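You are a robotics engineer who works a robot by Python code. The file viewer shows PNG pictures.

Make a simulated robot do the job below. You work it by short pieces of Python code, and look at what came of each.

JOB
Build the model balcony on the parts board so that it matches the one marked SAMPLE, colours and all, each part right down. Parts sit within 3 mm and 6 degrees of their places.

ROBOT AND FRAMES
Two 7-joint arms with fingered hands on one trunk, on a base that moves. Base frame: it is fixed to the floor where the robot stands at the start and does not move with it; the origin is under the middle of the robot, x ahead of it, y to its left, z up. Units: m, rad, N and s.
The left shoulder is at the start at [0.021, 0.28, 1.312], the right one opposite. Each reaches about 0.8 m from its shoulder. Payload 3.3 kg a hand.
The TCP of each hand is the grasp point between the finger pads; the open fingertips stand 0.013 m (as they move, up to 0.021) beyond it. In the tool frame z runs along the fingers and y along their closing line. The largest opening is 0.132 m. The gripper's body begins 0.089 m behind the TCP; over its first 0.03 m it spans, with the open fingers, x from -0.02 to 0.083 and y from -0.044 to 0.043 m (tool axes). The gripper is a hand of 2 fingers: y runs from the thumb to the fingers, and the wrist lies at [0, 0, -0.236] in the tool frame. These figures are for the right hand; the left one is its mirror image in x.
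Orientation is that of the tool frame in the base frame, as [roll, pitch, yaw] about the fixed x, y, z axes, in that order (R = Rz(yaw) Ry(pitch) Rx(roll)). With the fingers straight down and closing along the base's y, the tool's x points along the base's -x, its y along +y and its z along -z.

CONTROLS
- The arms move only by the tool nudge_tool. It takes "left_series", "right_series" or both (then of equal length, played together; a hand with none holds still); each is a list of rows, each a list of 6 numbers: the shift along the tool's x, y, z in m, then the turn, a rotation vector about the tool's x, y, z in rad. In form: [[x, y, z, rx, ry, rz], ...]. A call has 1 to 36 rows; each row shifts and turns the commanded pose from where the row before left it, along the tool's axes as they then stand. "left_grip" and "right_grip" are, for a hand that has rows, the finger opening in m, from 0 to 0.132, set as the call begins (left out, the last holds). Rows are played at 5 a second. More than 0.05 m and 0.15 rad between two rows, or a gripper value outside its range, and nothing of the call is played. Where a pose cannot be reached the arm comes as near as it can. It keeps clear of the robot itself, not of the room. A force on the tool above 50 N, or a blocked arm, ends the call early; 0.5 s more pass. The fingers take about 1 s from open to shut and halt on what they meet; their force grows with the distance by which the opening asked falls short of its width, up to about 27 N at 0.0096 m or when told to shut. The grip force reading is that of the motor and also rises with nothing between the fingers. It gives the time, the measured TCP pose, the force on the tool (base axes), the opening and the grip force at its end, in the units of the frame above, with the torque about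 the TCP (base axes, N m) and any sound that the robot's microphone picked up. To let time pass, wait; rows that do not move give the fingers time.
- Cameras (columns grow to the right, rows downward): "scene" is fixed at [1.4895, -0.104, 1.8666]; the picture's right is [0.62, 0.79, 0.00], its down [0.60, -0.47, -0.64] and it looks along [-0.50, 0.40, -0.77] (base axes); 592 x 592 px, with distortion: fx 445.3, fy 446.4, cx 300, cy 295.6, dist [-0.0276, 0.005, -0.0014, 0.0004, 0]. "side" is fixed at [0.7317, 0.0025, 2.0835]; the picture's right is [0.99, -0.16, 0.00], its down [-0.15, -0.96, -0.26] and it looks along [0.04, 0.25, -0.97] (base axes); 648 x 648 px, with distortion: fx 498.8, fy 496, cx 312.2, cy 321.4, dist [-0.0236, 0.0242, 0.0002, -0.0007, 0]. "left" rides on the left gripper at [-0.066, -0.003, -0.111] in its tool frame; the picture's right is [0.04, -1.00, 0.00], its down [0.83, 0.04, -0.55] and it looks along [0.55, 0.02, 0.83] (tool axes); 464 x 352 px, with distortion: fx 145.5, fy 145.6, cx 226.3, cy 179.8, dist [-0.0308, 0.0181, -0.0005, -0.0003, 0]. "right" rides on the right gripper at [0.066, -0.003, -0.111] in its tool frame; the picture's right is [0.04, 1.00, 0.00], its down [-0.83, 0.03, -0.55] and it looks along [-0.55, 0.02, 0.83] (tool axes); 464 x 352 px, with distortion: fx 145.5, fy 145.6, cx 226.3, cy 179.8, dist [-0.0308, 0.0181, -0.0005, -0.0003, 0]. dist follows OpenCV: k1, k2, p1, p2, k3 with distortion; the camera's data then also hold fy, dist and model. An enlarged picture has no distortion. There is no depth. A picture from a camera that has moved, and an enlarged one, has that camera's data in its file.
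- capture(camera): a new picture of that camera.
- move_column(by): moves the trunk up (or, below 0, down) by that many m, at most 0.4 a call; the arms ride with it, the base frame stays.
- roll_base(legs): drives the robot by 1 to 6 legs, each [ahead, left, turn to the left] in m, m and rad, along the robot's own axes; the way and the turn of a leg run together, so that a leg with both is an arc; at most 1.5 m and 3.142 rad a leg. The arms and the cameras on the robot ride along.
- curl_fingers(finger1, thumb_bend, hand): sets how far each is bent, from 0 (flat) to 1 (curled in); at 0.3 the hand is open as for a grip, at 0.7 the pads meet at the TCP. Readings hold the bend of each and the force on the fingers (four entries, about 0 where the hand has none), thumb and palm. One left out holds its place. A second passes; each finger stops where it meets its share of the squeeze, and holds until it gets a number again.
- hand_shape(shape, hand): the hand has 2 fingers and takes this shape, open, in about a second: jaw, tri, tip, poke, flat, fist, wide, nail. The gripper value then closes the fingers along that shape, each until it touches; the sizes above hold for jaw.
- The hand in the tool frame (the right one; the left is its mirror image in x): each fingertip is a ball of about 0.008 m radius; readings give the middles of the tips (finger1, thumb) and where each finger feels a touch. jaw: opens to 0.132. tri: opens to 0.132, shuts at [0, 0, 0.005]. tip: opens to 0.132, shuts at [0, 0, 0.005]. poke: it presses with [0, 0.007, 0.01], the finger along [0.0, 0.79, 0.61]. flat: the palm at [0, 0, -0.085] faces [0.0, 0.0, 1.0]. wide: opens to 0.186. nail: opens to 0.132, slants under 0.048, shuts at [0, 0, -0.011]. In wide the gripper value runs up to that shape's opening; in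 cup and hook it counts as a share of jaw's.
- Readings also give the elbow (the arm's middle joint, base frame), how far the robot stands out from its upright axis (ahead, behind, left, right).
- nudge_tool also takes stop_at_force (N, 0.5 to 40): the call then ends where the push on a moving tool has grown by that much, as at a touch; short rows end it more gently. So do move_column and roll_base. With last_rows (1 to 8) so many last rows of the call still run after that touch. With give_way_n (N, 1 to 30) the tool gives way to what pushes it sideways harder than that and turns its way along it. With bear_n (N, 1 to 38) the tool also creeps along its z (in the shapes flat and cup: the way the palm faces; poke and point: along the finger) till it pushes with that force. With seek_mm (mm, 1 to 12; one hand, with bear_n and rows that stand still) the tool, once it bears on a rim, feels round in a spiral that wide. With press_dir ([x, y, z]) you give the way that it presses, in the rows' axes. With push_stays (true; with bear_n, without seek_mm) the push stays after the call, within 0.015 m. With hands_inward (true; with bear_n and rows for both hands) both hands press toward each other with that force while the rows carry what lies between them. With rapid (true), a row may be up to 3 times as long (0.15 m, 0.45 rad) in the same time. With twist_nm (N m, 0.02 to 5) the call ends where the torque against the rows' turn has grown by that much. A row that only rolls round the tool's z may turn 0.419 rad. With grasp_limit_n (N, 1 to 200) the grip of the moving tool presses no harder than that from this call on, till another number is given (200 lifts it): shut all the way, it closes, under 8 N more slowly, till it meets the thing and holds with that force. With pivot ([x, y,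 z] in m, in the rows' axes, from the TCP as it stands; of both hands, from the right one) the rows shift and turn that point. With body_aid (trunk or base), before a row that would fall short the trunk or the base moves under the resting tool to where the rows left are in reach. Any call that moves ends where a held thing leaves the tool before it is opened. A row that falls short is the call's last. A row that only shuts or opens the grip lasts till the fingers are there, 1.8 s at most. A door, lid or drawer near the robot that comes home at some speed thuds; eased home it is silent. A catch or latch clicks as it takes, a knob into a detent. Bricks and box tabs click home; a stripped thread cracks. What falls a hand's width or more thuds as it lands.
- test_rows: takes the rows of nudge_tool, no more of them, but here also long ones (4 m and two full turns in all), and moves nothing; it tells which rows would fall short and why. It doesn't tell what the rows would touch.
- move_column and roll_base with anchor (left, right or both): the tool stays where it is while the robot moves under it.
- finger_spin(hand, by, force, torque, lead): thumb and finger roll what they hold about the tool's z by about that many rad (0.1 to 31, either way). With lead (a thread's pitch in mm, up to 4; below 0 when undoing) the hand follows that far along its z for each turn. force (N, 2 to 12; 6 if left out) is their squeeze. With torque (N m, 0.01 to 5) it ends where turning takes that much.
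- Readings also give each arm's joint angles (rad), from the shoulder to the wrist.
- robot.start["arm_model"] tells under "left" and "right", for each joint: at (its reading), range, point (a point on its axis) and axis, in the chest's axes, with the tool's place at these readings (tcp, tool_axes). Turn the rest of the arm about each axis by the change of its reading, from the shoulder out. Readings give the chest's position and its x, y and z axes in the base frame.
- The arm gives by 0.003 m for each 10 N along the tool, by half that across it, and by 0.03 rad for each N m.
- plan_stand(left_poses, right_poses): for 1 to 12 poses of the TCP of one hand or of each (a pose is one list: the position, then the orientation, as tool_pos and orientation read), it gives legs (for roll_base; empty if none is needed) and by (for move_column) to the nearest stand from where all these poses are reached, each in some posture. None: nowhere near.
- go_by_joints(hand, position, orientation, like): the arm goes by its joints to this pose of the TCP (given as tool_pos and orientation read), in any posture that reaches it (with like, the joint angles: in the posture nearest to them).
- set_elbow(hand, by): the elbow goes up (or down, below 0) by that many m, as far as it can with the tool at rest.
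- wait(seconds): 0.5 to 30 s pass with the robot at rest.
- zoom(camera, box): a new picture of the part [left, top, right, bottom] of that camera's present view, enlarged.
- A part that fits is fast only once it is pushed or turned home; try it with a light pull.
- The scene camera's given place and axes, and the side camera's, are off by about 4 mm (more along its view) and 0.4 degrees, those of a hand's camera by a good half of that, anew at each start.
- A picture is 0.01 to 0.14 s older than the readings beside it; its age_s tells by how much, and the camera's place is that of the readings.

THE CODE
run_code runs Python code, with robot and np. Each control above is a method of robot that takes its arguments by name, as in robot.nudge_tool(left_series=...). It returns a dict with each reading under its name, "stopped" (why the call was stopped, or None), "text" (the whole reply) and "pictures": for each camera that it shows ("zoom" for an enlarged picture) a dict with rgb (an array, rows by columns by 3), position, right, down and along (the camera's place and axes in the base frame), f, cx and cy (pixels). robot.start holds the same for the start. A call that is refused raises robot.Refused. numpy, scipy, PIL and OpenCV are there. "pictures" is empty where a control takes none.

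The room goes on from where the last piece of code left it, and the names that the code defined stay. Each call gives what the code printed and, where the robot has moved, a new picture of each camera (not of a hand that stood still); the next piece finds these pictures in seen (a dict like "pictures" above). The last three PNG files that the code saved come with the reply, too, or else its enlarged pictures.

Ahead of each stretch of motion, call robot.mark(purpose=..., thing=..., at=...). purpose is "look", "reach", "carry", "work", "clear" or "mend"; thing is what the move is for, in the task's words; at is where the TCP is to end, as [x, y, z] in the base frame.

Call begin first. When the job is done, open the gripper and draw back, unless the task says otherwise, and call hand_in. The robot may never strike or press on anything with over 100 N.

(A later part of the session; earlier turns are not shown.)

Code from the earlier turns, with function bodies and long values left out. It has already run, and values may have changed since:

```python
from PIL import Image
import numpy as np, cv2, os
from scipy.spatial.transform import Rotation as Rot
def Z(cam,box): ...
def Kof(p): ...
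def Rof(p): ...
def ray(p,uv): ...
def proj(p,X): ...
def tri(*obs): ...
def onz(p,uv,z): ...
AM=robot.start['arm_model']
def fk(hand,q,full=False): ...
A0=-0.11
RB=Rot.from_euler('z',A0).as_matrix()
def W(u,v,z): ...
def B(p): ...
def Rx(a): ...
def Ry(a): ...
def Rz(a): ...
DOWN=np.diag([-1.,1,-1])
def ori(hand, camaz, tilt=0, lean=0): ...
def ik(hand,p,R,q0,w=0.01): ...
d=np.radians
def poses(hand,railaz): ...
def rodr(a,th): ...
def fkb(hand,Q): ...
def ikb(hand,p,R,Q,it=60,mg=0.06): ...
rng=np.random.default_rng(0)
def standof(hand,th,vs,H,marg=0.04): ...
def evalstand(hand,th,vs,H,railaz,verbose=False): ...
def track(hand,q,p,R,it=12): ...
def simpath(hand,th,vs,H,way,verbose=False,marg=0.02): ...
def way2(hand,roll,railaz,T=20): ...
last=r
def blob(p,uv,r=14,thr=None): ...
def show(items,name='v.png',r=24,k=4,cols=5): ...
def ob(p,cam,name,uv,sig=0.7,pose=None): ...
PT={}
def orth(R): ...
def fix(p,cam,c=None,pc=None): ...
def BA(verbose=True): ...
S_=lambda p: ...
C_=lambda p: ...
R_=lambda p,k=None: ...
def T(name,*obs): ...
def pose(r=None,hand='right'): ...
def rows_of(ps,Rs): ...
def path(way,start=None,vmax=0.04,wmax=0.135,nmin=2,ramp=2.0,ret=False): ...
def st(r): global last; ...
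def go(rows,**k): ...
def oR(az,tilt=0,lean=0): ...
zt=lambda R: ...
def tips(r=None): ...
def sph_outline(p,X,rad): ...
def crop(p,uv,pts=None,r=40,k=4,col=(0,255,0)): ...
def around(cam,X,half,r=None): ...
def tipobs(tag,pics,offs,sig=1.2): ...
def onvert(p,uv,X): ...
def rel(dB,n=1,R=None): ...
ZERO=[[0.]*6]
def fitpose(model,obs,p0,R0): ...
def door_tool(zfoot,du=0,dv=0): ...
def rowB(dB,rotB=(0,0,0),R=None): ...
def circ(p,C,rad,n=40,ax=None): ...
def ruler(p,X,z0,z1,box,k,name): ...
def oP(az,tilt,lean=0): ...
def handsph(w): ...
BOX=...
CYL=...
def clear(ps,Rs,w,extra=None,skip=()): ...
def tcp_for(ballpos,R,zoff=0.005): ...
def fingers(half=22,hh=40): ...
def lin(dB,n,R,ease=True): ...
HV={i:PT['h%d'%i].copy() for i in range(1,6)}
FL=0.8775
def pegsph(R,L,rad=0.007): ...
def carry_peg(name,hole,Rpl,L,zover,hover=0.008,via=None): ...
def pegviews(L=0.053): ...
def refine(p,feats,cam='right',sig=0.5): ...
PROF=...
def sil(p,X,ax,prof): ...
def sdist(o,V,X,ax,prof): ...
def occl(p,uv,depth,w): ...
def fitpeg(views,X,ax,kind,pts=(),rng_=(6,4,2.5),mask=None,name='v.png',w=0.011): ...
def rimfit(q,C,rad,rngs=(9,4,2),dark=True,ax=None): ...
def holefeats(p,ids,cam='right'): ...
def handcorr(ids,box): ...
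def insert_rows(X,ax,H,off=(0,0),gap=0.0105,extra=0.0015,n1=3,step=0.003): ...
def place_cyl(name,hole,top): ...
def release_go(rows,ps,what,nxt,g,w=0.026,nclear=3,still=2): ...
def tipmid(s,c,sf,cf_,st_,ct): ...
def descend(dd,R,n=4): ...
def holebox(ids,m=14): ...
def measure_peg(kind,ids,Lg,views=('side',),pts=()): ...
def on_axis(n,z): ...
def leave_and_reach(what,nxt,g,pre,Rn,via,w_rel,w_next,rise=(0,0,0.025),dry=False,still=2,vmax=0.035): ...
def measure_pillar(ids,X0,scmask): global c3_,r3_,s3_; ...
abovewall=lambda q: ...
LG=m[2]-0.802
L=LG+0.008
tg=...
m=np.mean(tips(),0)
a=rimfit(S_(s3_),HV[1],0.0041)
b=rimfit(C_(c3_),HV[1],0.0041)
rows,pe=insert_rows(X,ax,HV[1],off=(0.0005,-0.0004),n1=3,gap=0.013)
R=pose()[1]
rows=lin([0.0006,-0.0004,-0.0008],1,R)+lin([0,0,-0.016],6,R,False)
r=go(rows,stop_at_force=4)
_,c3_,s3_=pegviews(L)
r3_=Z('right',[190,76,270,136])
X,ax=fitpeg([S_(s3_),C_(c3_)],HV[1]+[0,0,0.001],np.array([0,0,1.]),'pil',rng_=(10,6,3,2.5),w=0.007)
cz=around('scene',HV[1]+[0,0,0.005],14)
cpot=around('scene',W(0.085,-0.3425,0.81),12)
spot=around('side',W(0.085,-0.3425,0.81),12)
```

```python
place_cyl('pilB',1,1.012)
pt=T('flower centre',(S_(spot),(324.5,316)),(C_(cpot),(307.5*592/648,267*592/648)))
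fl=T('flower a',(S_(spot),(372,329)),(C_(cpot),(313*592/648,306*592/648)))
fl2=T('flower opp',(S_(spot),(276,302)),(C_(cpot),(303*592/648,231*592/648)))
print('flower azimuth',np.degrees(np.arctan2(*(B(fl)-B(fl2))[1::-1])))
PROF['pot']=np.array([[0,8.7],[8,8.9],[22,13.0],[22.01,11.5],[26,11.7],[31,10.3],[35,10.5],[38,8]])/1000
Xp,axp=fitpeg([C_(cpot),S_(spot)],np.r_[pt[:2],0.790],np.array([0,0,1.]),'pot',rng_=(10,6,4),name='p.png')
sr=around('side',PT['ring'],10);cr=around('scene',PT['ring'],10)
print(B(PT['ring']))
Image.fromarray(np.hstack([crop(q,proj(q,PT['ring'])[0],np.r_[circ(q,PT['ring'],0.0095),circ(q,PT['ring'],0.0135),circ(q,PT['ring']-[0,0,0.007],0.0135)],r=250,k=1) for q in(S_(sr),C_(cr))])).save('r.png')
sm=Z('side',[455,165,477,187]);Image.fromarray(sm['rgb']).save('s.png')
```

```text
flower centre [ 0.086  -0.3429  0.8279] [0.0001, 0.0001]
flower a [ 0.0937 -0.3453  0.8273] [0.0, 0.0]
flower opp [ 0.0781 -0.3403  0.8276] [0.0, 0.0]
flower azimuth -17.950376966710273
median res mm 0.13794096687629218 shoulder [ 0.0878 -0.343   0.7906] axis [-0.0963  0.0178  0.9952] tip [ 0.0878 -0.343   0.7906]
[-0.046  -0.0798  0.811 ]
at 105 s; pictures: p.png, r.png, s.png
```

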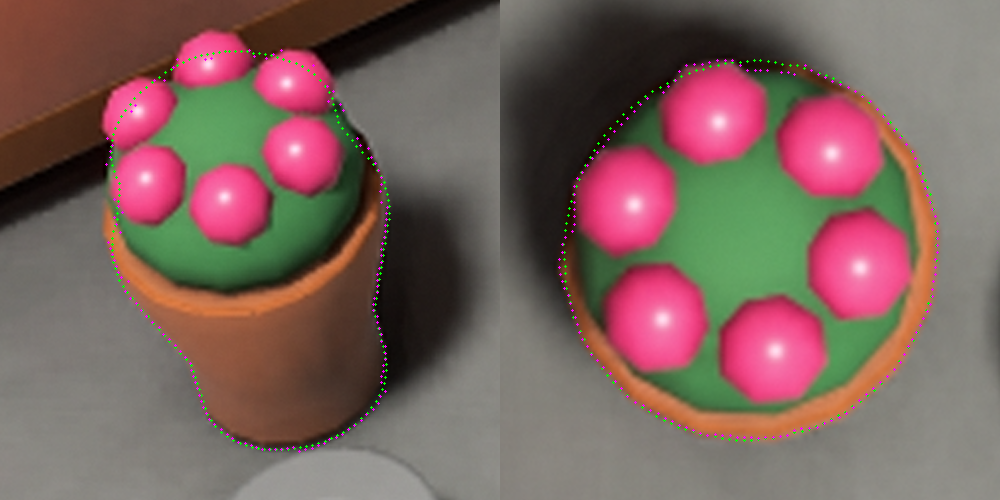

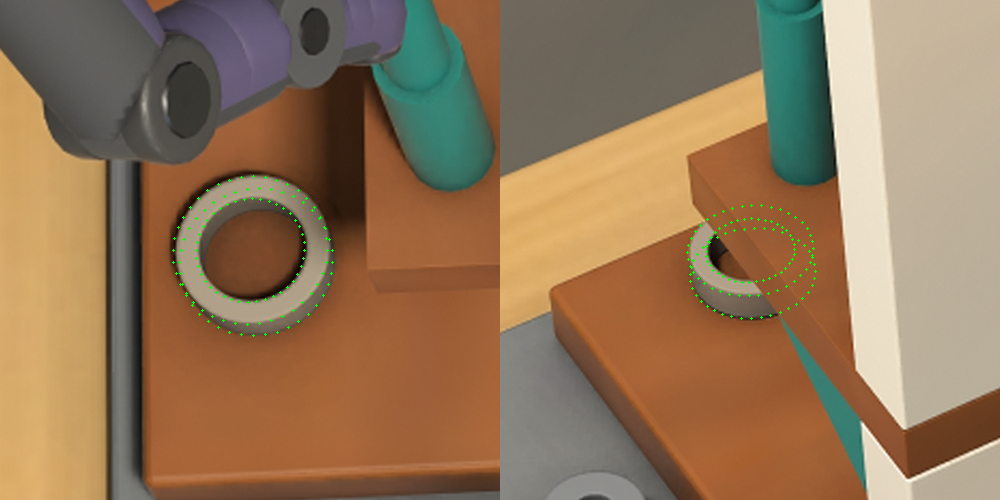

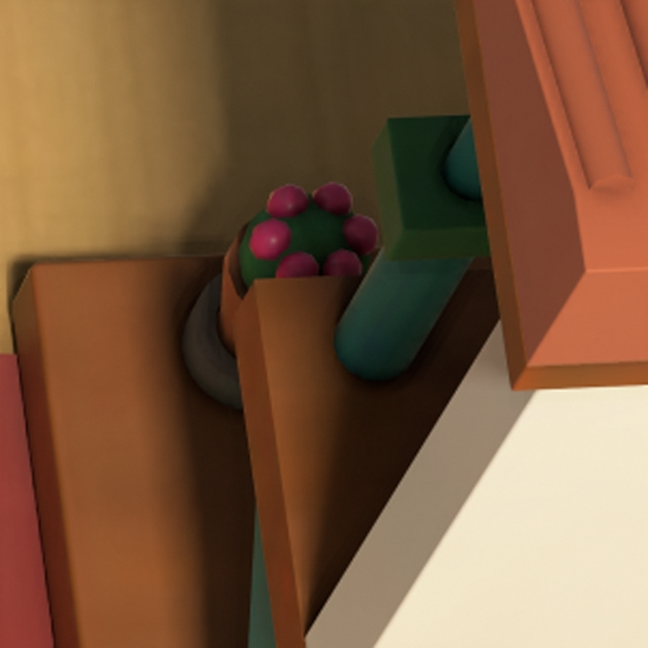

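```python
rimc=T('pot rim',(S_(spot),(326,325)),(C_(cpot),(321*592/648,313*592/648)))
CYL['pot']=(0.086,-0.3429,0.013,0.831)
for i,v in enumerate((-0.25,-0.30,-0.35)): CYL['hold%d'%i]=(0.115,v,0.011,0.802)
for i,v in enumerate((-0.14,-0.19)): CYL['holdp%d'%i]=(-0.0044,v,0.011,0.802)
Rpk=oP(0,10);Rpl=oP(-12,10)
PZ=0.8105
g=tcp_for(W(0.086,-0.3429,PZ),Rpk);pre=g+[0,0,0.035]
via=[(W(-0.025,-0.15,0.985),oP(-10,20)),(pre+RB@[-0.012,0.015,0.05],Rpk)]
leave_and_reach('second pillar','flower pot',g,pre,Rpk,via,0.026,0.04,rise=(-0.028,0.007,0.012),dry=True)
RING=W(-0.0456,-0.0800,0.8035)
tg=tcp_for(RING+[0,0,PZ-0.790],Rpl)
P=[pose()[0],pre,g,g+[0,0,0.09],W(-0.05,-0.14,0.89),tg+[0,0,0.03],tg];Rs=[pose()[1],Rpk,Rpk,Rpk,Rpl,Rpl,Rpl]
print(robot.test_rows(right_series=rows_of(P,Rs))['text'],clear(P[4:],Rs[4:],0.04))
```

```text
pot rim [ 0.0856 -0.3429  0.8141] [0.0001, 0.0001]
13 {'pilB': np.float64(4.2)} {'roof': np.float64(20.6), 'pilB': np.float64(2.6), 'pot': np.float64(12.4)} {'board': np.float64(11.0), 'roof': np.float64(12.6), 'pot': np.float64(6.5), 'hold1': np.float64(14.7), 'hold2': np.float64(17.7)}
every row is in reach
right fingertips at the last pose, as now bent (base frame): [[0.701, 0.151, 0.844], [0.699, 0.13, 0.845]]
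every row is in reach
right fingertips at the last pose, as now bent (base frame): [[0.601, 0.426, 0.823], [0.594, 0.406, 0.824]] {'floor': np.float64(10.8), 'base': np.float64(12.5), 'board': np.float64(24.5), 'pilB': np.float64(21.9), 'yel': np.float64(28.4), 'blu': np.float64(19.3)}
at 105 s; pictures: scene, side
```

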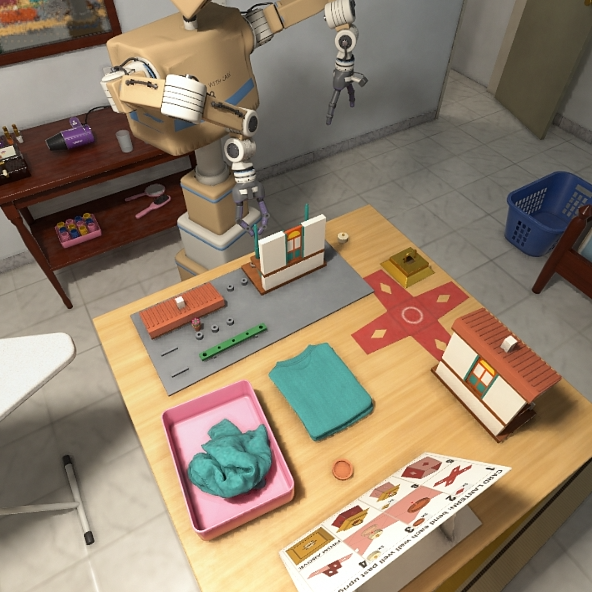

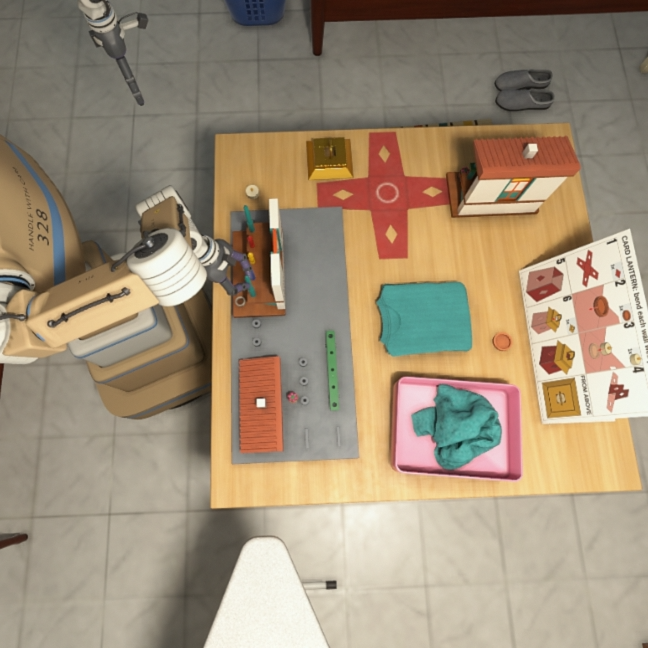

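```python
via=[(W(-0.04,-0.15,0.99),oP(-10,21)),(pre+RB@[-0.012,0.015,0.05],Rpk)]
p,R=pose();p1=p+RB@[-0.038,0.009,0.016]
_,ps,Rr=path(via+[(pre,Rpk)],start=(p1,R),ret=True,vmax=0.035,ramp=3);c=clear(ps,Rr,0.04);assert c['pilB']>10,c
r=leave_and_reach('second pillar','flower pot',g,pre,Rpk,via,0.026,0.04,rise=(-0.038,0.009,0.016))
print(B(pre),r['right_fingertips'],[B(t) for t in tips()])
r1_,c1_,s1_=fingers(24,48)
```

```text
13 {'pilB': np.float64(4.2)} {'roof': np.float64(20.6), 'pilB': np.float64(16.2), 'pot': np.float64(12.4)} {'board': np.float64(11.0), 'roof': np.float64(12.6), 'pot': np.float64(6.5), 'hold1': np.float64(14.7), 'hold2': np.float64(17.7)}
t 107.0 stop None B [-0.0453 -0.0738  0.9993] F [-0.3, 0.1, -0.6] Tq [0.0, -0.02, 0.02] w 0.0259 gf 0.1 q [1.934, 0.103, -2.173, 2.091, -1.281, -0.218, 2.569]
["right joints allow a turn about the tool's z of: [0.349, -5.585]"]
t 110.8 stop None B [ 0.085  -0.3441  0.848 ] F [0.1, -0.5, 0.0] Tq [0.01, 0.0, 0.0] w 0.0399 gf 0.1 q [1.45, 1.007, -2.121, 1.347, -0.789, -0.052, 0.766]
["right joints allow a turn about the tool's z of: [2.443, -3.84]"]
[ 0.0851 -0.3429  0.8504] [[0.0002, 0.0282, 0.0045], [0.0001, -0.0284, 0.0053]] [array([ 0.0857, -0.3159,  0.8435]), array([ 0.0857, -0.3725,  0.8428])]
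at 111 s; pictures: scene, right, side, 320_zoom.png, 321_zoom.png, 322_zoom.png
```

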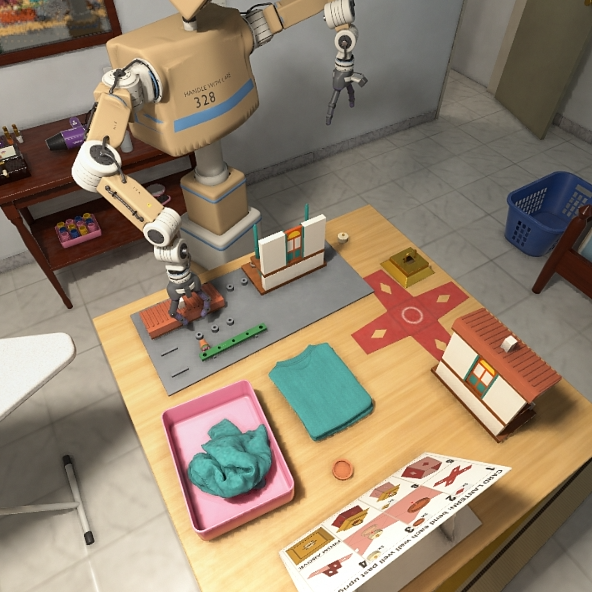

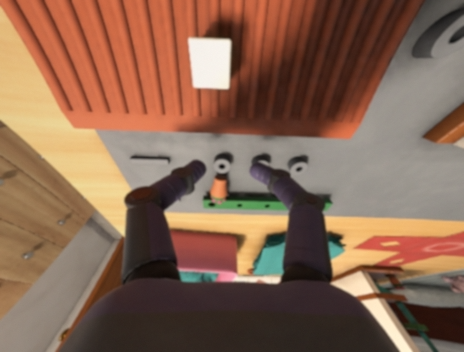

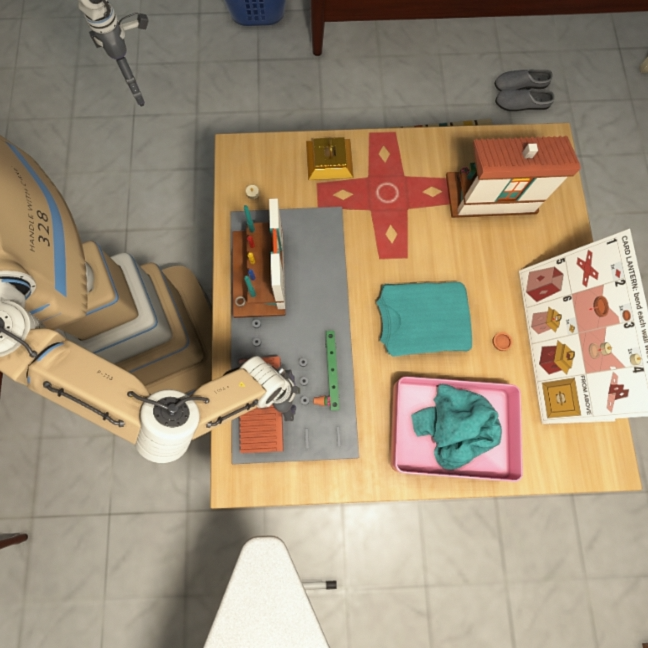

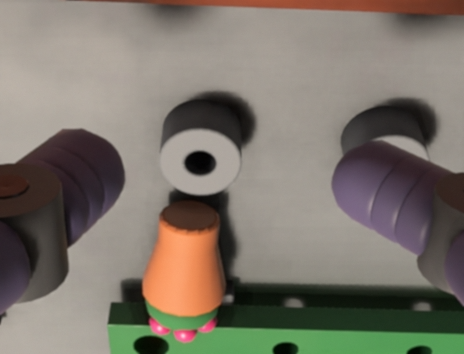

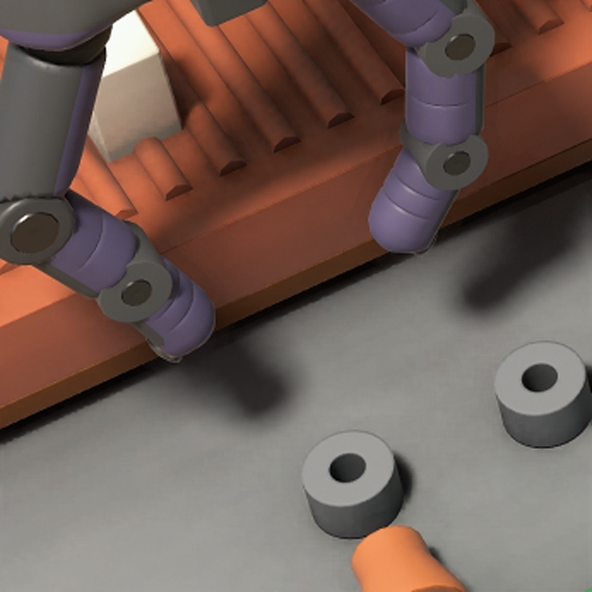

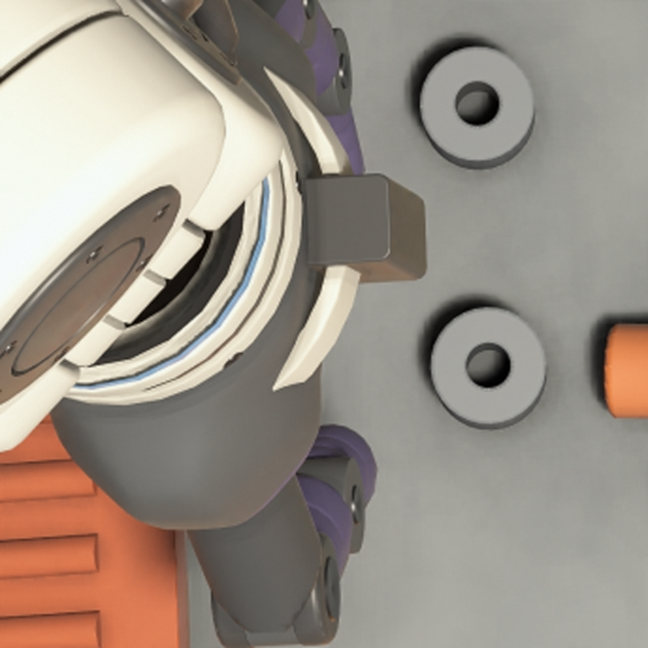

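```python
m0=W(0.16,-0.352,0.80)
cpot=around('scene',m0,14);spot=around('side',m0,14)
Image.fromarray(np.hstack([cv2.resize(cpot['rgb'],(648,648)),spot['rgb']])).save('p.png')
sa=Z('side',[215,190,355,330]);ca=Z('scene',[130,195,340,405])
Image.fromarray(np.hstack([cv2.resize(ca['rgb'],(648,648)),sa['rgb']])).save('a.png')
sr2=around('side',PT['r3'],50)
for i in range(1,6):
    uv,dr=rimfit(S_(sr2),PT['r%d'%i],0.0064 if i in(1,5) else 0.0047);print(i,B(onz(S_(sr2),uv,PT['r%d'%i][2])),B(PT['r%d'%i]),dr)
print(last['text'])
```

```text
1 [ 0.1905 -0.3648  0.8073] [ 0.19   -0.3649  0.8073] -1.0000163307969305
2 [ 0.1904 -0.3199  0.8073] [ 0.19   -0.3201  0.8073] -0.752696430532449
3 [ 0.1902 -0.275   0.8073] [ 0.1899 -0.2751  0.8073] -0.7695028440103922
4 [ 0.19   -0.2301  0.8073] [ 0.1899 -0.2302  0.8073] -0.75830603313307
5 [ 0.1898 -0.1853  0.8073] [ 0.1899 -0.1853  0.8073] -1.0039047402783252
clock: 110.8
left_tool_pos: [0.4376, 0.9105, 1.1083]
left_orientation: [-3.141, -0.001, -2.871]
left_ft_force: [-0.1, -0.2, 0.2]
left_torque: [-0.03, 0.0, -0.01]
left_gripper_width: 0.1319
left_grasp_force: 0.0
left_shape: jaw
left_bend: [0.3, 0.3]
left_finger forces: [0.0, 0.0, 0.0, 0.0, 0.1, 0.0]
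left_fingertips: [[0.001, 0.0741, 0.0053], [-0.0001, -0.0742, 0.0053]]
left_joint angles: [2.136, 0.773, -1.927, 1.981, -1.459, 0.377, -1.983]
left_elbow: [0.2654, 1.026, 1.4206]
right_tool_pos: [0.6997, 0.1387, 0.848]
right_orientation: [-3.141, 0.171, 3.028]
right_ft_force: [0.1, -0.5, 0.0]
right_torque: [0.01, 0.0, 0.0]
right_gripper_width: 0.0399
right_grasp_force: 0.1
right_shape: jaw
right_bend: [0.58, 0.58]
right_finger forces: [0.0, 0.1, 0.0, 0.0, 0.0, 0.0]
right_fingertips: [[0.0002, 0.0282, 0.0045], [0.0001, -0.0284, 0.0053]]
right_joint angles: [1.45, 1.007, -2.121, 1.347, -0.789, -0.052, 0.766]
right_elbow: [0.4995, 0.0773, 1.2722]
right joints allow a turn about the tool's z of: [2.443, -3.84]
trunk travel left (down, up): [-0.591, 0.17]
robot x, y, heading: [0.174, 0.523, 0.267]
stands out: [0.449, 0.303, 0.532, 0.583]
chest position: [0.1811, 0.5212, 1.3096]
chest axes: [[0.9639, 0.2663, -0.0093], [-0.2663, 0.9639, 0.0007], [0.0091, 0.0018, 1.0]]
at 111 s; pictures: p.png, a.png
```

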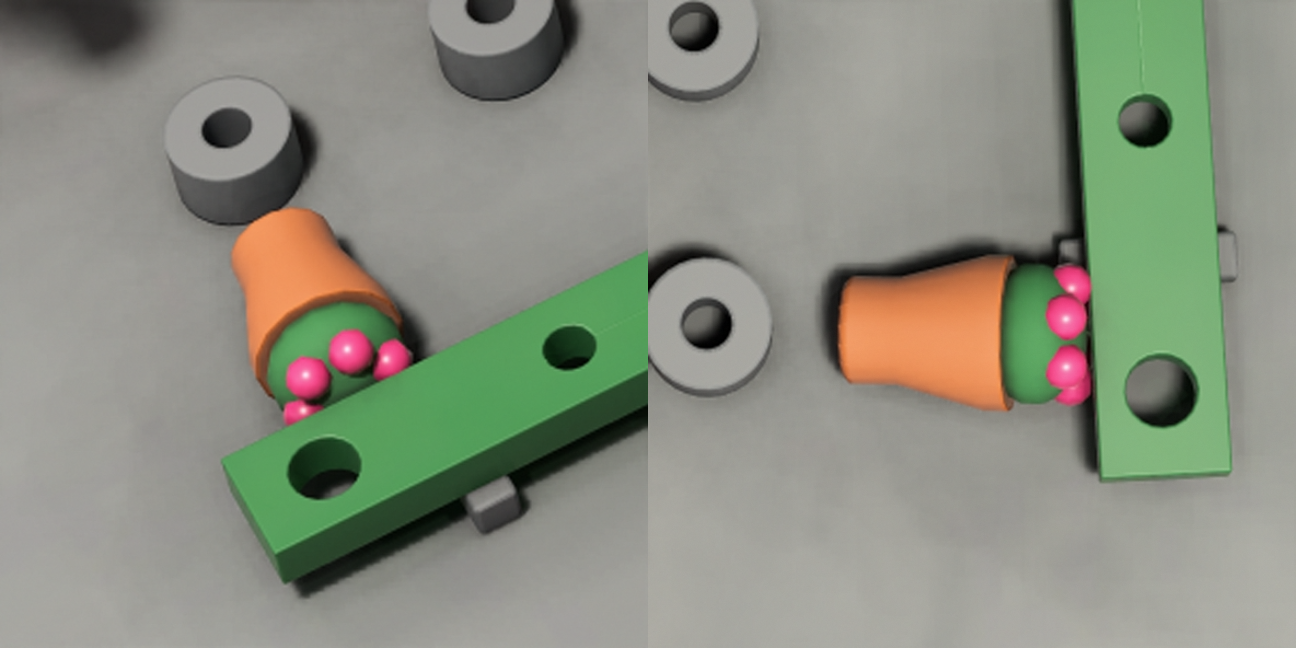

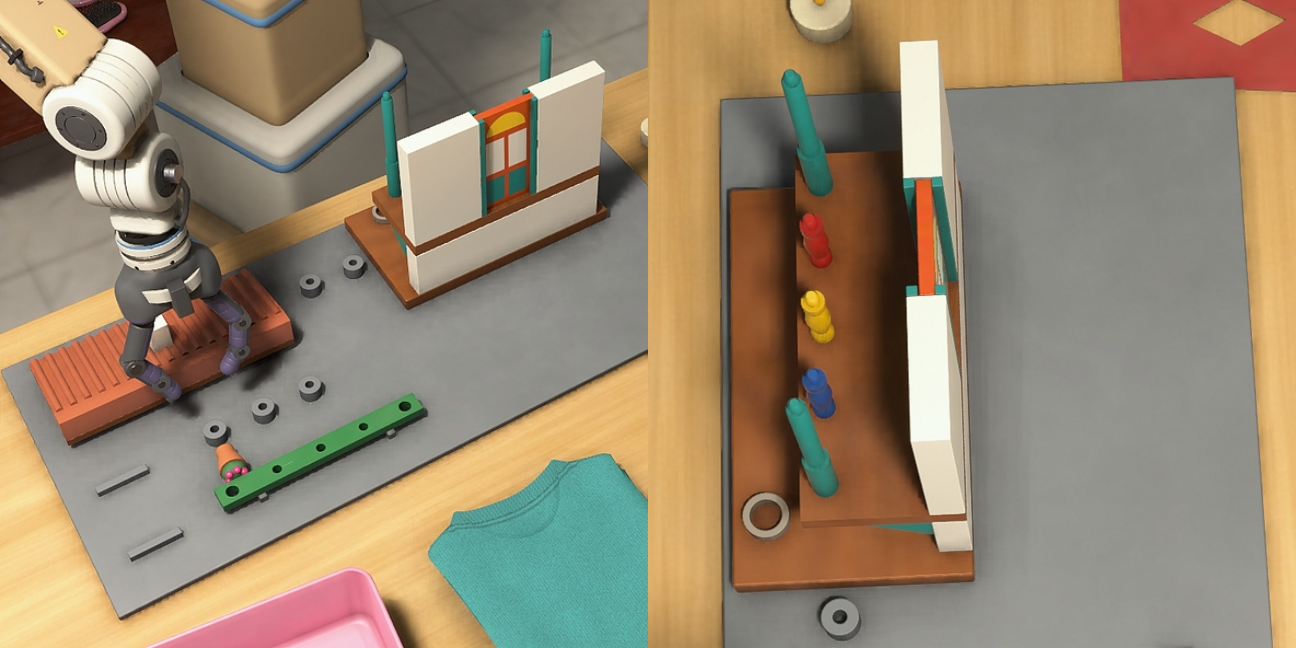

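```python
def simfrom(ub,vb,th,H,way,q0,verbose=False):
    c=W(ub,vb,H);Rc=Rz(A0+th);q=np.array(q0);p0,R0=fk('right',q);out=[]
    for n,p,R in way:
        p1=Rc.T@(W(*p)-c);R1=Rc.T@R;rv=Rot.from_matrix(R1@R0.T).as_rotvec()
        N=int(max(np.linalg.norm(p1-p0)/0.04,np.linalg.norm(rv)/0.15))+1;em=0
        for s in np.arange(1,N+1)/N:
            q,e=track('right',q,p0+s*(p1-p0),Rot.from_rotvec(rv*s).as_matrix()@R0);em=max(em,e)
        out.append(em);p0,R0=p1,R1
        if verbose: print(n.ljust(9),round(em,4),round(e,4),q.round(2),B(c+Rc@fk('right',q,True)[2][3]).round(2))
    return np.array(out)
def oH(az,t): return RB@Rz(d(az))@Ry(-d(t))@Rz(np.pi)@DOWN   # camera on the far / upper side
def potway(beta,az):
    return [('a',(0.1,-0.32,0.93),oR(270,0)),('b',(0.155,-0.353,0.87),oH(0,-beta)),('pick',(0.16,-0.353,0.81),oH(0,-beta)),('up',(0.13,-0.33,0.92),oH(0,5)),
      ('mid',(0.0,-0.2,0.92),oH(az*0.6,50)),('pre',(-0.05,-0.085,0.85),oH(az,90-beta)),('place',(-0.05,-0.085,0.825),oH(az,90-beta))]
print(B(np.r_[last['chest position'][:2],0]))
q0=last['right_joint angles']
for th in(22,40,48):
  for H in(1.31,1.2,1.1):
    for az in(20,45):
      print(th,H,az,(1000*simfrom(-0.473,-0.02,d(th),H,potway(4,az),q0)).round(0).astype(int))
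```

```text
[-0.4725 -0.0208  0.    ]
22 1.31 20 [  0  21  35  19 243 252   0]
22 1.31 45 [  0  21  35  19 235 155  11]
22 1.2 20 [ 0 14 19  0 13 47 43]
22 1.2 45 [  0  14  19   0   2 168 179]
22 1.1 20 [  0  21  19   2  44 134 142]
22 1.1 45 [  0  21  19   2  32 120 127]
40 1.31 20 [ 0  0  0  0 58 66 37]
40 1.31 45 [  0   0   0   0  65 229 241]
40 1.2 20 [ 33  27   0  17  70 202 210]
40 1.2 45 [ 33  27   0  17  54 188 197]
40 1.1 20 [102  95  13  78 114 189 190]
40 1.1 45 [102  95  13  78 114 165 170]
48 1.31 20 [  0   0   0   0  73 109  52]
48 1.31 45 [  0   0   0   0  81 222  76]
48 1.2 20 [  0   0   0   0  84 210 215]
48 1.2 45 [  0   0   0   0  70 203 207]
48 1.1 20 [  0   0   0   0 111 207 206]
48 1.1 45 [  0   0   0   0  81 182 187]
at 111 s; pictures: none, as the robot has not moved
```

```python
rgR=np.array(AM['right']['range'])
def gik(ub,vb,th,H,p,R,n=40):
    c=W(ub,vb,H);Rc=Rz(A0+th)
    Q,e,P=ikb('right',np.tile(Rc.T@(W(*p)-c),(n,1)),np.tile(Rc.T@R,(n,1,1)),rng.uniform(rgR[:,0],rgR[:,1],(n,7)))
    ok=e<0.001
    if not ok.any(): return e.min(),None,None
    mg=np.minimum(Q-rgR[:,0],rgR[:,1]-Q).min(1)*ok;j=mg.argmax();return 0,Q[j],B(c+Rc@P[j,3])
for th in(22,40):
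  for H in(1.31,1.15):
    for t in(85,70):
      for az in(-20,10,40,70):
        e,q,el=gik(-0.473,-0.02,d(th),H,(-0.05,-0.085,0.825),oH(az,t))
        print(th,H,t,az,round(e,3),None if q is None else (q.round(2),el.round(2)))
for th in(22,40,55):
  for H in(1.31,1.15,1.05):
    print(th,H,[(b,round(gik(-0.473,-0.02,d(th),H,(0.16,-0.353,0.805),oH(0,-b))[0],3)) for b in(0,10,20,30)])
```

```text
22 1.31 85 -20 0 (array([ 0.44, -0.24, -2.41,  0.38,  0.74, -1.77, -2.75]), array([-0.29, -0.16,  1.05]))
22 1.31 85 10 0 (array([-0.14, -0.04, -0.79,  0.95,  1.12,  0.37,  2.12]), array([-0.38, -0.25,  1.02]))
22 1.31 85 40 0 (array([-0.23,  0.36, -0.68,  1.25,  0.49,  0.52,  2.01]), array([-0.36, -0.37,  1.03]))
22 1.31 85 70 0 (array([ 0.03,  0.57, -0.68,  1.02, -0.18,  0.86,  1.89]), array([-0.27, -0.4 ,  1.06]))
22 1.31 70 -20 0 (array([ 0.7 ,  0.07, -2.  ,  1.2 , -0.13, -1.92, -2.12]), array([-0.19, -0.2 ,  1.08]))
22 1.31 70 10 0 (array([-0.27,  0.06, -0.71,  1.46,  0.9 , -0.03,  1.77]), array([-0.41, -0.3 ,  1.02]))
22 1.31 70 40 0 (array([-0.18,  0.58, -0.88,  1.59,  0.53, -0.  ,  2.05]), array([-0.33, -0.42,  1.06]))
22 1.31 70 70 0 (array([-0.07,  0.69, -0.58,  1.39, -0.28,  0.38,  1.93]), array([-0.28, -0.43,  1.08]))
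22 1.15 85 -20 0.022 None
22 1.15 85 10 0 (array([-0.41,  0.08, -0.72,  1.98,  0.91,  0.05,  1.41]), array([-0.44, -0.32,  0.87]))
22 1.15 85 40 0 (array([-0.31,  0.73, -0.8 ,  2.07,  0.65, -0.03,  1.9 ]), array([-0.33, -0.46,  0.92]))
22 1.15 85 70 0 (array([-0.33,  0.58,  0.05,  1.84, -0.66,  0.33,  1.96]), array([-0.34, -0.44,  0.91]))
22 1.15 70 -20 0.018 None
22 1.15 70 10 0 (array([-0.33,  0.07, -0.8 ,  2.19,  1.11, -0.36,  1.15]), array([-0.42, -0.3 ,  0.87]))
22 1.15 70 40 0 (array([ 0.51,  0.95, -1.85,  2.27,  1.2 , -0.54,  1.98]), array([-0.19, -0.45,  0.98]))
22 1.15 70 70 0 (array([ 1.  ,  1.25, -2.05,  2.07,  0.47,  0.02,  2.51]), array([-0.17, -0.49,  1.08]))
40 1.31 85 -20 0 (array([ 0.16, -0.31,  1.11,  0.12, -1.3 ,  1.53, -0.02]), array([-0.28, -0.14,  1.03]))
40 1.31 85 10 0 (array([-0.38, -0.1 , -0.45,  1.12,  1.13,  0.51,  2.09]), array([-0.37, -0.25,  1.03]))
40 1.31 85 40 0 (array([-0.55,  0.26, -0.35,  1.34,  0.55,  0.64,  1.99]), array([-0.33, -0.36,  1.05]))
40 1.31 85 70 0 (array([-0.39,  0.65, -0.58,  1.17,  0.4 ,  0.89,  2.18]), array([-0.23, -0.4 ,  1.08]))
40 1.31 70 -20 0.02 None
40 1.31 70 10 0 (array([-0.47,  0.07, -0.59,  1.56,  1.09,  0.04,  1.87]), array([-0.36, -0.3 ,  1.04]))
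40 1.31 70 40 0 (array([-0.5 ,  0.6 , -0.79,  1.66,  0.86,  0.07,  2.11]), array([-0.26, -0.4 ,  1.08]))
40 1.31 70 70 0 (array([-0.22,  0.98, -1.13,  1.51,  0.72,  0.36,  2.38]), array([-0.16, -0.42,  1.13]))
40 1.15 85 -20 0.014 None
40 1.15 85 10 0 (array([-0.69,  0.  , -0.55,  2.1 ,  0.97,  0.24,  1.45]), array([-0.42, -0.32,  0.91]))
40 1.15 85 40 0 (array([-0.62,  0.79, -0.85,  2.15,  1.11,  0.14,  1.88]), array([-0.24, -0.45,  0.96]))
40 1.15 85 70 0 (array([-0.39,  1.27, -1.09,  1.96,  1.  ,  0.4 ,  2.35]), array([-0.13, -0.45,  1.04]))
40 1.15 70 -20 0.022 None
40 1.15 70 10 0 (array([-0.57,  0.12, -0.76,  2.35,  1.29, -0.15,  1.2 ]), array([-0.38, -0.33,  0.89]))
40 1.15 70 40 0 (array([-0.97,  0.23,  0.04,  2.42,  0.1 , -0.25,  1.75]), array([-0.4 , -0.42,  0.97]))
40 1.15 70 70 0 (array([-0.67,  0.22,  0.77,  2.21, -1.09,  0.07,  2.05]), array([-0.35, -0.39,  0.92]))
22 1.31 [(0, np.float64(0.017)), (10, np.float64(0.049)), (20, np.float64(0.078)), (30, np.float64(0.112))]
22 1.15 [(0, 0), (10, np.float64(0.006)), (20, np.float64(0.039)), (30, np.float64(0.066))]
22 1.05 [(0, 0), (10, 0), (20, np.float64(0.027)), (30, np.float64(0.058))]
40 1.31 [(0, 0), (10, np.float64(0.003)), (20, np.float64(0.039)), (30, np.float64(0.07))]
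40 1.15 [(0, 0), (10, 0), (20, 0), (30, np.float64(0.02))]
40 1.05 [(0, 0), (10, 0), (20, 0), (30, np.float64(0.025))]
55 1.31 [(0, 0), (10, 0), (20, np.float64(0.014)), (30, np.float64(0.043))]
55 1.15 [(0, 0), (10, 0), (20, 0), (30, 0)]
55 1.05 [(0, 0), (10, 0), (20, 0), (30, 0)]
at 111 s; pictures: none, as the robot has not moved
```

```python
q=S_(spot);print(q['f'],q['f']/np.linalg.norm(m0-q['position'])/1000)
for n,uv in dict(footL=(192,279),footR=(196,381),rimL=(356,256),rimR=(361,410),knee=(250,275),top=(440,335)).items(): print(n,B(onz(q,uv,0.801)))
print('rail w',B(onz(q,(452,478),0.8073)),B(onz(q,(582,471),0.8073)))
k=592/648
fa=T('fl a',(S_(spot),(418,316)),(C_(cpot),(351*k,352*k)));fb=T('fl b',(S_(spot),(419,366)),(C_(cpot),(308*k,377*k)))
PROF['pot']=np.array([[0,8.3],[1,8.8],[8,8.9],[25,12.9],[27,12.9],[27.01,11.3],[31,11.5],[34,10.5]])/1000
def circ(p,C,rad,n=40,ax=None):
    th=np.linspace(0,2*np.pi,n,endpoint=False);a=np.array([1.,0,0]);b=np.array([0,1.,0])
    if ax is not None: a=np.cross(ax,[0.05,1.,0.02]);a/=np.linalg.norm(a);b=np.cross(ax,a)
    return proj(p,np.array(C)+rad*(np.outer(np.cos(th),a)+np.outer(np.sin(th),b)))
def overlay(views,X,ax,kind,name,r=200):
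    Image.fromarray(np.hstack([cv2.resize(crop(v,proj(v,X+ax*0.018)[0],np.concatenate([circ(v,X+ax*s,rr,40,ax) for s,rr in PROF[kind][[0,2,4]]]),r=r,k=2),(700,700)) for v in views])).save(name)
X0=W(0.1385,-0.3520,0.7988);a0=RB@np.array([np.cos(d(9)),-0.04,np.sin(d(9))]);a0/=np.linalg.norm(a0)
overlay([C_(cpot),S_(spot)],X0,a0,'pot','p.png')
```

```text
7582.6 5.881948566967072
footL [ 0.1383 -0.3436  0.801 ]
footR [ 0.1381 -0.3606  0.801 ]
rimL [ 0.166 -0.341  0.801]
rimR [ 0.1655 -0.3666  0.801 ]
knee [ 0.148  -0.3434  0.801 ]
top [ 0.1794 -0.3548  0.801 ]
rail w [ 0.1798 -0.379   0.8073] [ 0.2015 -0.3789  0.8073]
fl a [ 0.1755 -0.3524  0.8119] [0.0002, 0.0002]
fl b [ 0.1753 -0.3604  0.8104] [0.0002, 0.0002]
at 111 s; pictures: p.png
```

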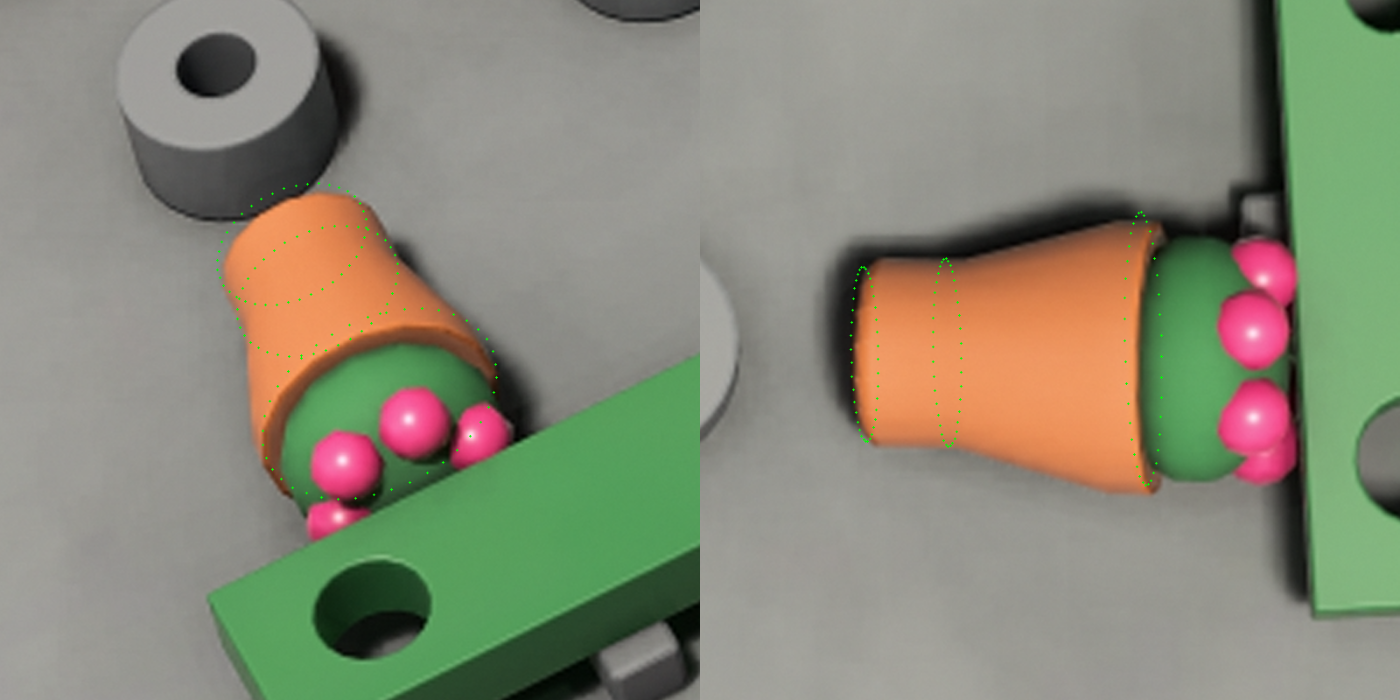

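```python
PROF['pot']=np.array([[0,8.2],[1,8.7],[9,8.7],[25.5,12.8],[27.5,12.8],[27.51,11.3],[32,11.5],[35,10.5]])/1000
del CYL['pot']
BOX['pot']=([0.138,-0.367,0.79],[0.18,-0.340,0.816])
Rk1=oP(-3.7,8);ball1=W(0.1572,-0.3533,0.8020);g=tcp_for(ball1,Rk1);pre=g+[0,0,0.035]
SD=np.array([0.122,-0.178]);Rsd=oH(0,2);Rk2=oH(0,45)
bsd=W(*SD,0.8030)
Rring=oP(0,35);RING=W(-0.0456,-0.0800,0.8035)
seq=[(pre,Rk1),(g,Rk1),(g+[0,0,0.07],Rk1),(W(0.11,-0.27,0.9),oR(270,5)),(tcp_for(bsd,Rsd)+[0,0,0.05],Rsd),(tcp_for(bsd,Rsd),Rsd),(tcp_for(bsd,Rk2),Rk2),(tcp_for(bsd,Rk2)+[0,0,0.09],Rk2)]
seq2=[(W(0.03,-0.22,0.93),oR(270,40)),(W(-0.055,-0.17,0.9),Rring),(tcp_for(RING+[0,0,0.045],Rring),Rring),(tcp_for(RING+[0,0,0.019],Rring),Rring)]
for s in(seq,seq+seq2):
    P=[pose()[0]]+[x[0] for x in s];Rs=[pose()[1]]+[x[1] for x in s]
    print(robot.test_rows(right_series=rows_of(P,Rs))['text'])
for i in range(len(P)-1): print(i,clear(P[i:i+2],Rs[i:i+2],0.034))
```

```text
every row is in reach
right fingertips at the last pose, as now bent (base frame): [[0.751, 0.274, 0.894], [0.757, 0.33, 0.894]]
every row is in reach
right fingertips at the last pose, as now bent (base frame): [[0.601, 0.445, 0.823], [0.595, 0.389, 0.823]]
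0 {'roof': np.float64(19.9), 'rail': np.float64(28.2), 'pot': np.float64(15.3)}
1 {'board': np.float64(2.5), 'rail': np.float64(12.7), 'pot': np.float64(2.7), 'hold1': np.float64(27.5), 'hold2': np.float64(29.4)}
2 {'board': np.float64(2.5), 'rail': np.float64(12.7), 'pot': np.float64(2.7), 'hold1': np.float64(27.5), 'hold2': np.float64(29.4)}
3 {}
4 {}
5 {'board': np.float64(3.5), 'hold0': np.float64(16.6)}
6 {'wall': np.float64(16.0), 'floor': np.float64(23.3), 'base': np.float64(24.4), 'board': np.float64(3.2), 'roof': np.float64(17.1), 'hold0': np.float64(13.7)}
7 {'wall': np.float64(16.0), 'floor': np.float64(16.0), 'base': np.float64(24.4), 'board': np.float64(3.5), 'roof': np.float64(17.1), 'hold0': np.float64(13.7)}
8 {'wall': np.float64(16.0)}
9 {}
10 {'floor': np.float64(20.4), 'pilB': np.float64(28.3), 'blu': np.float64(28.9)}
11 {'floor': np.float64(23.9), 'base': np.float64(11.0), 'board': np.float64(23.0), 'blu': np.float64(28.9)}
at 111 s; pictures: scene, side
```

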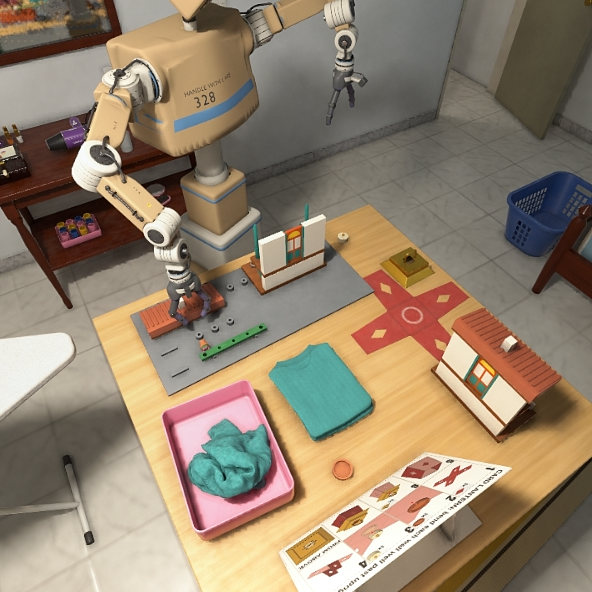

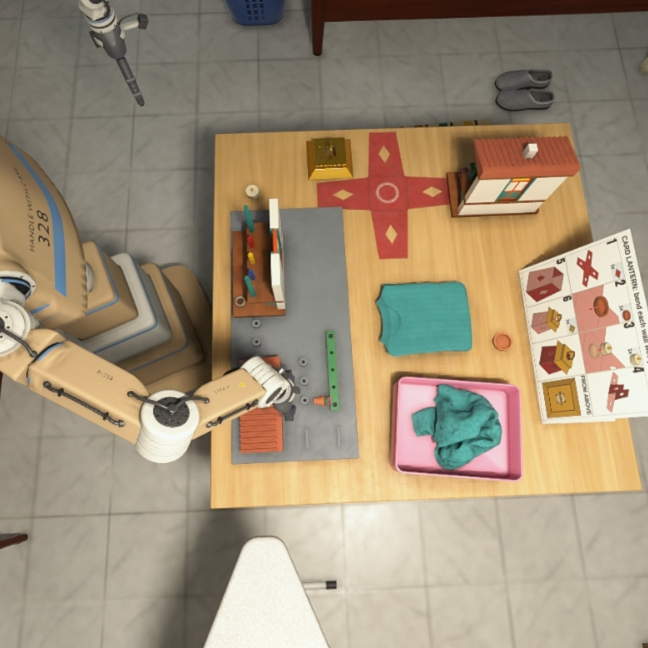

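```python
robot.mark(purpose='mend',thing='flower pot',at=list(map(float,g)))
pre=g+[0,0,0.04]
r=go(path([(pre,Rk1)],vmax=0.016,ramp=2)+ZERO)
print(B(pre),r['right_fingertips'],[B(t) for t in tips()],r['chest position'])
r1_,c1_,s1_=fingers(26,48)
```

```text
t 113.5 stop None B [ 0.1579 -0.3519  0.8471] F [-0.2, 0.1, -0.1] Tq [0.02, 0.0, -0.01] w 0.0399 gf 0.0 q [1.354, 0.688, -2.168, 0.642, -0.817, 0.365, 0.646]
["right joints allow a turn about the tool's z of: [2.793, -3.84]"]
[ 0.1565 -0.3533  0.847 ] [[0.0002, 0.0282, 0.0045], [0.0001, -0.0284, 0.0053]] [array([ 0.16  , -0.3238,  0.8425]), array([ 0.1567, -0.3803,  0.8419])] [0.1815, 0.5215, 1.3096]
at 113 s; pictures: scene, right, side, 334_zoom.png, 335_zoom.png, 336_zoom.png
```

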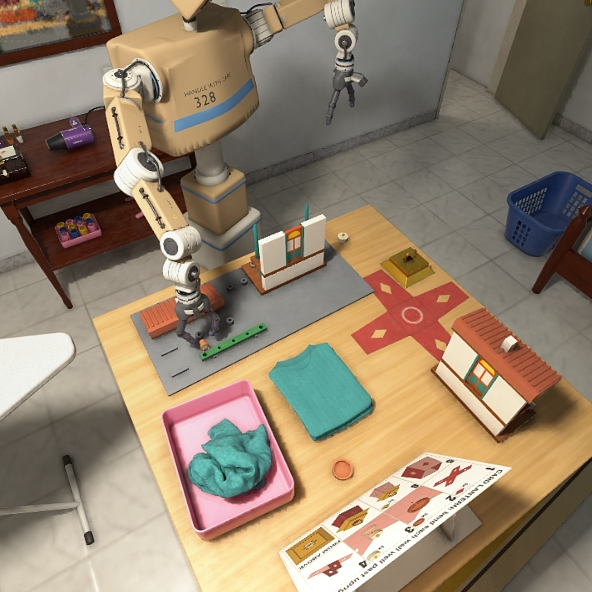

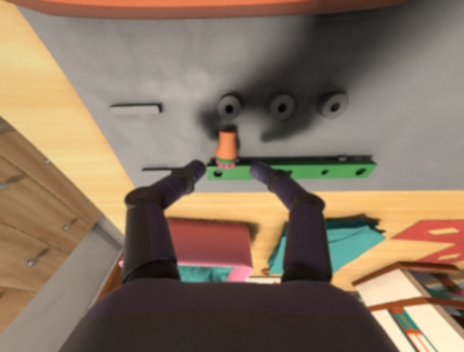

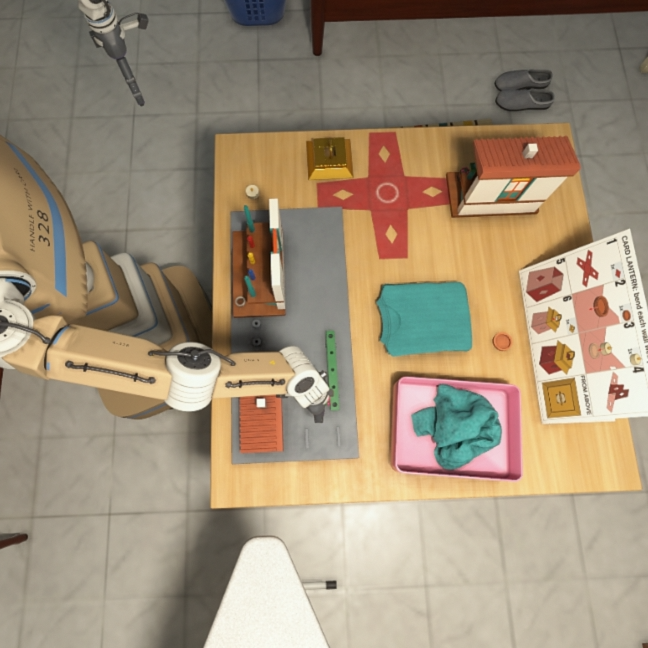

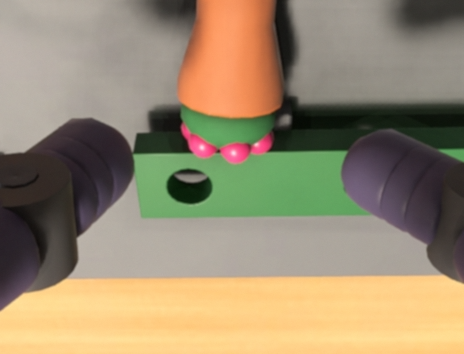

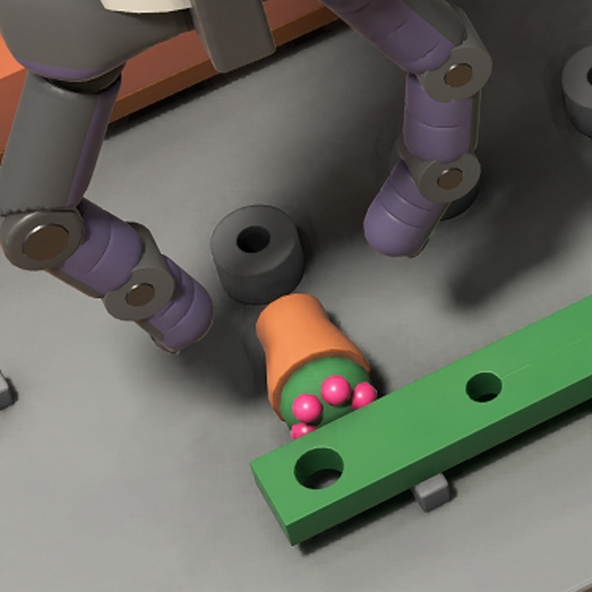

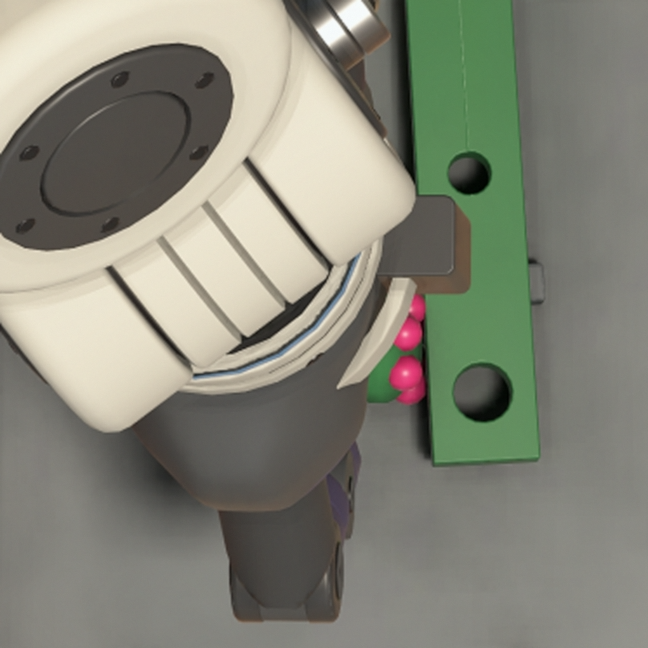

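```python
def tips_hand_scene(rp,c,hf,ht,cf_,ct,pc=None):
    h=fix(rp,'right',pc=pc);a=T('finger',(h,hf),(C_(c),cf_));b=T('thumb',(h,ht),(C_(c),ct));m=B((a+b)/2);print('mid',m,'read',B(np.mean(tips(),0)));return m
print([B(onz(C_(c1_),uv,0.8422)) for uv in[(396,224),(180,318)]])
m=tips_hand_scene(r1_,c1_,(386,175),(88,165),(396,224),(180,318))
m=(m+B(np.mean(tips(),0)))/2
dd=B(ball1)-m;print(dd)
r=go(descend(dd,Rk1,6)+ZERO)
print([B(t) for t in tips()],r['chest position'])
r2_,c2_,s2_=fingers(26,48)
```

```text
[array([ 0.159 , -0.3237,  0.8422]), array([ 0.1568, -0.3804,  0.8422])]
finger [ 0.1585 -0.323   0.8417] [0.0006, 0.0006]
thumb [ 0.1559 -0.38    0.841 ] [0.0002, 0.0002]
mid [ 0.1572 -0.3515  0.8414] read [ 0.1584 -0.352   0.8422]
[-0.0006 -0.0015 -0.0398]
t 115.8 stop None B [ 0.1553 -0.3522  0.8082] F [-0.1, 0.7, 0.7] Tq [0.01, 0.05, -0.02] w 0.0399 gf 0.1 q [1.183, 0.531, -2.299, 0.323, -0.66, 0.576, 0.728]
["right joints allow a turn about the tool's z of: [2.269, -4.014]"]
[array([ 0.1575, -0.3241,  0.8037]), array([ 0.1541, -0.3806,  0.803 ])] [0.1815, 0.5217, 1.3096]
at 116 s; pictures: scene, right, side, 340_zoom.png, 341_zoom.png, 342_zoom.png
```

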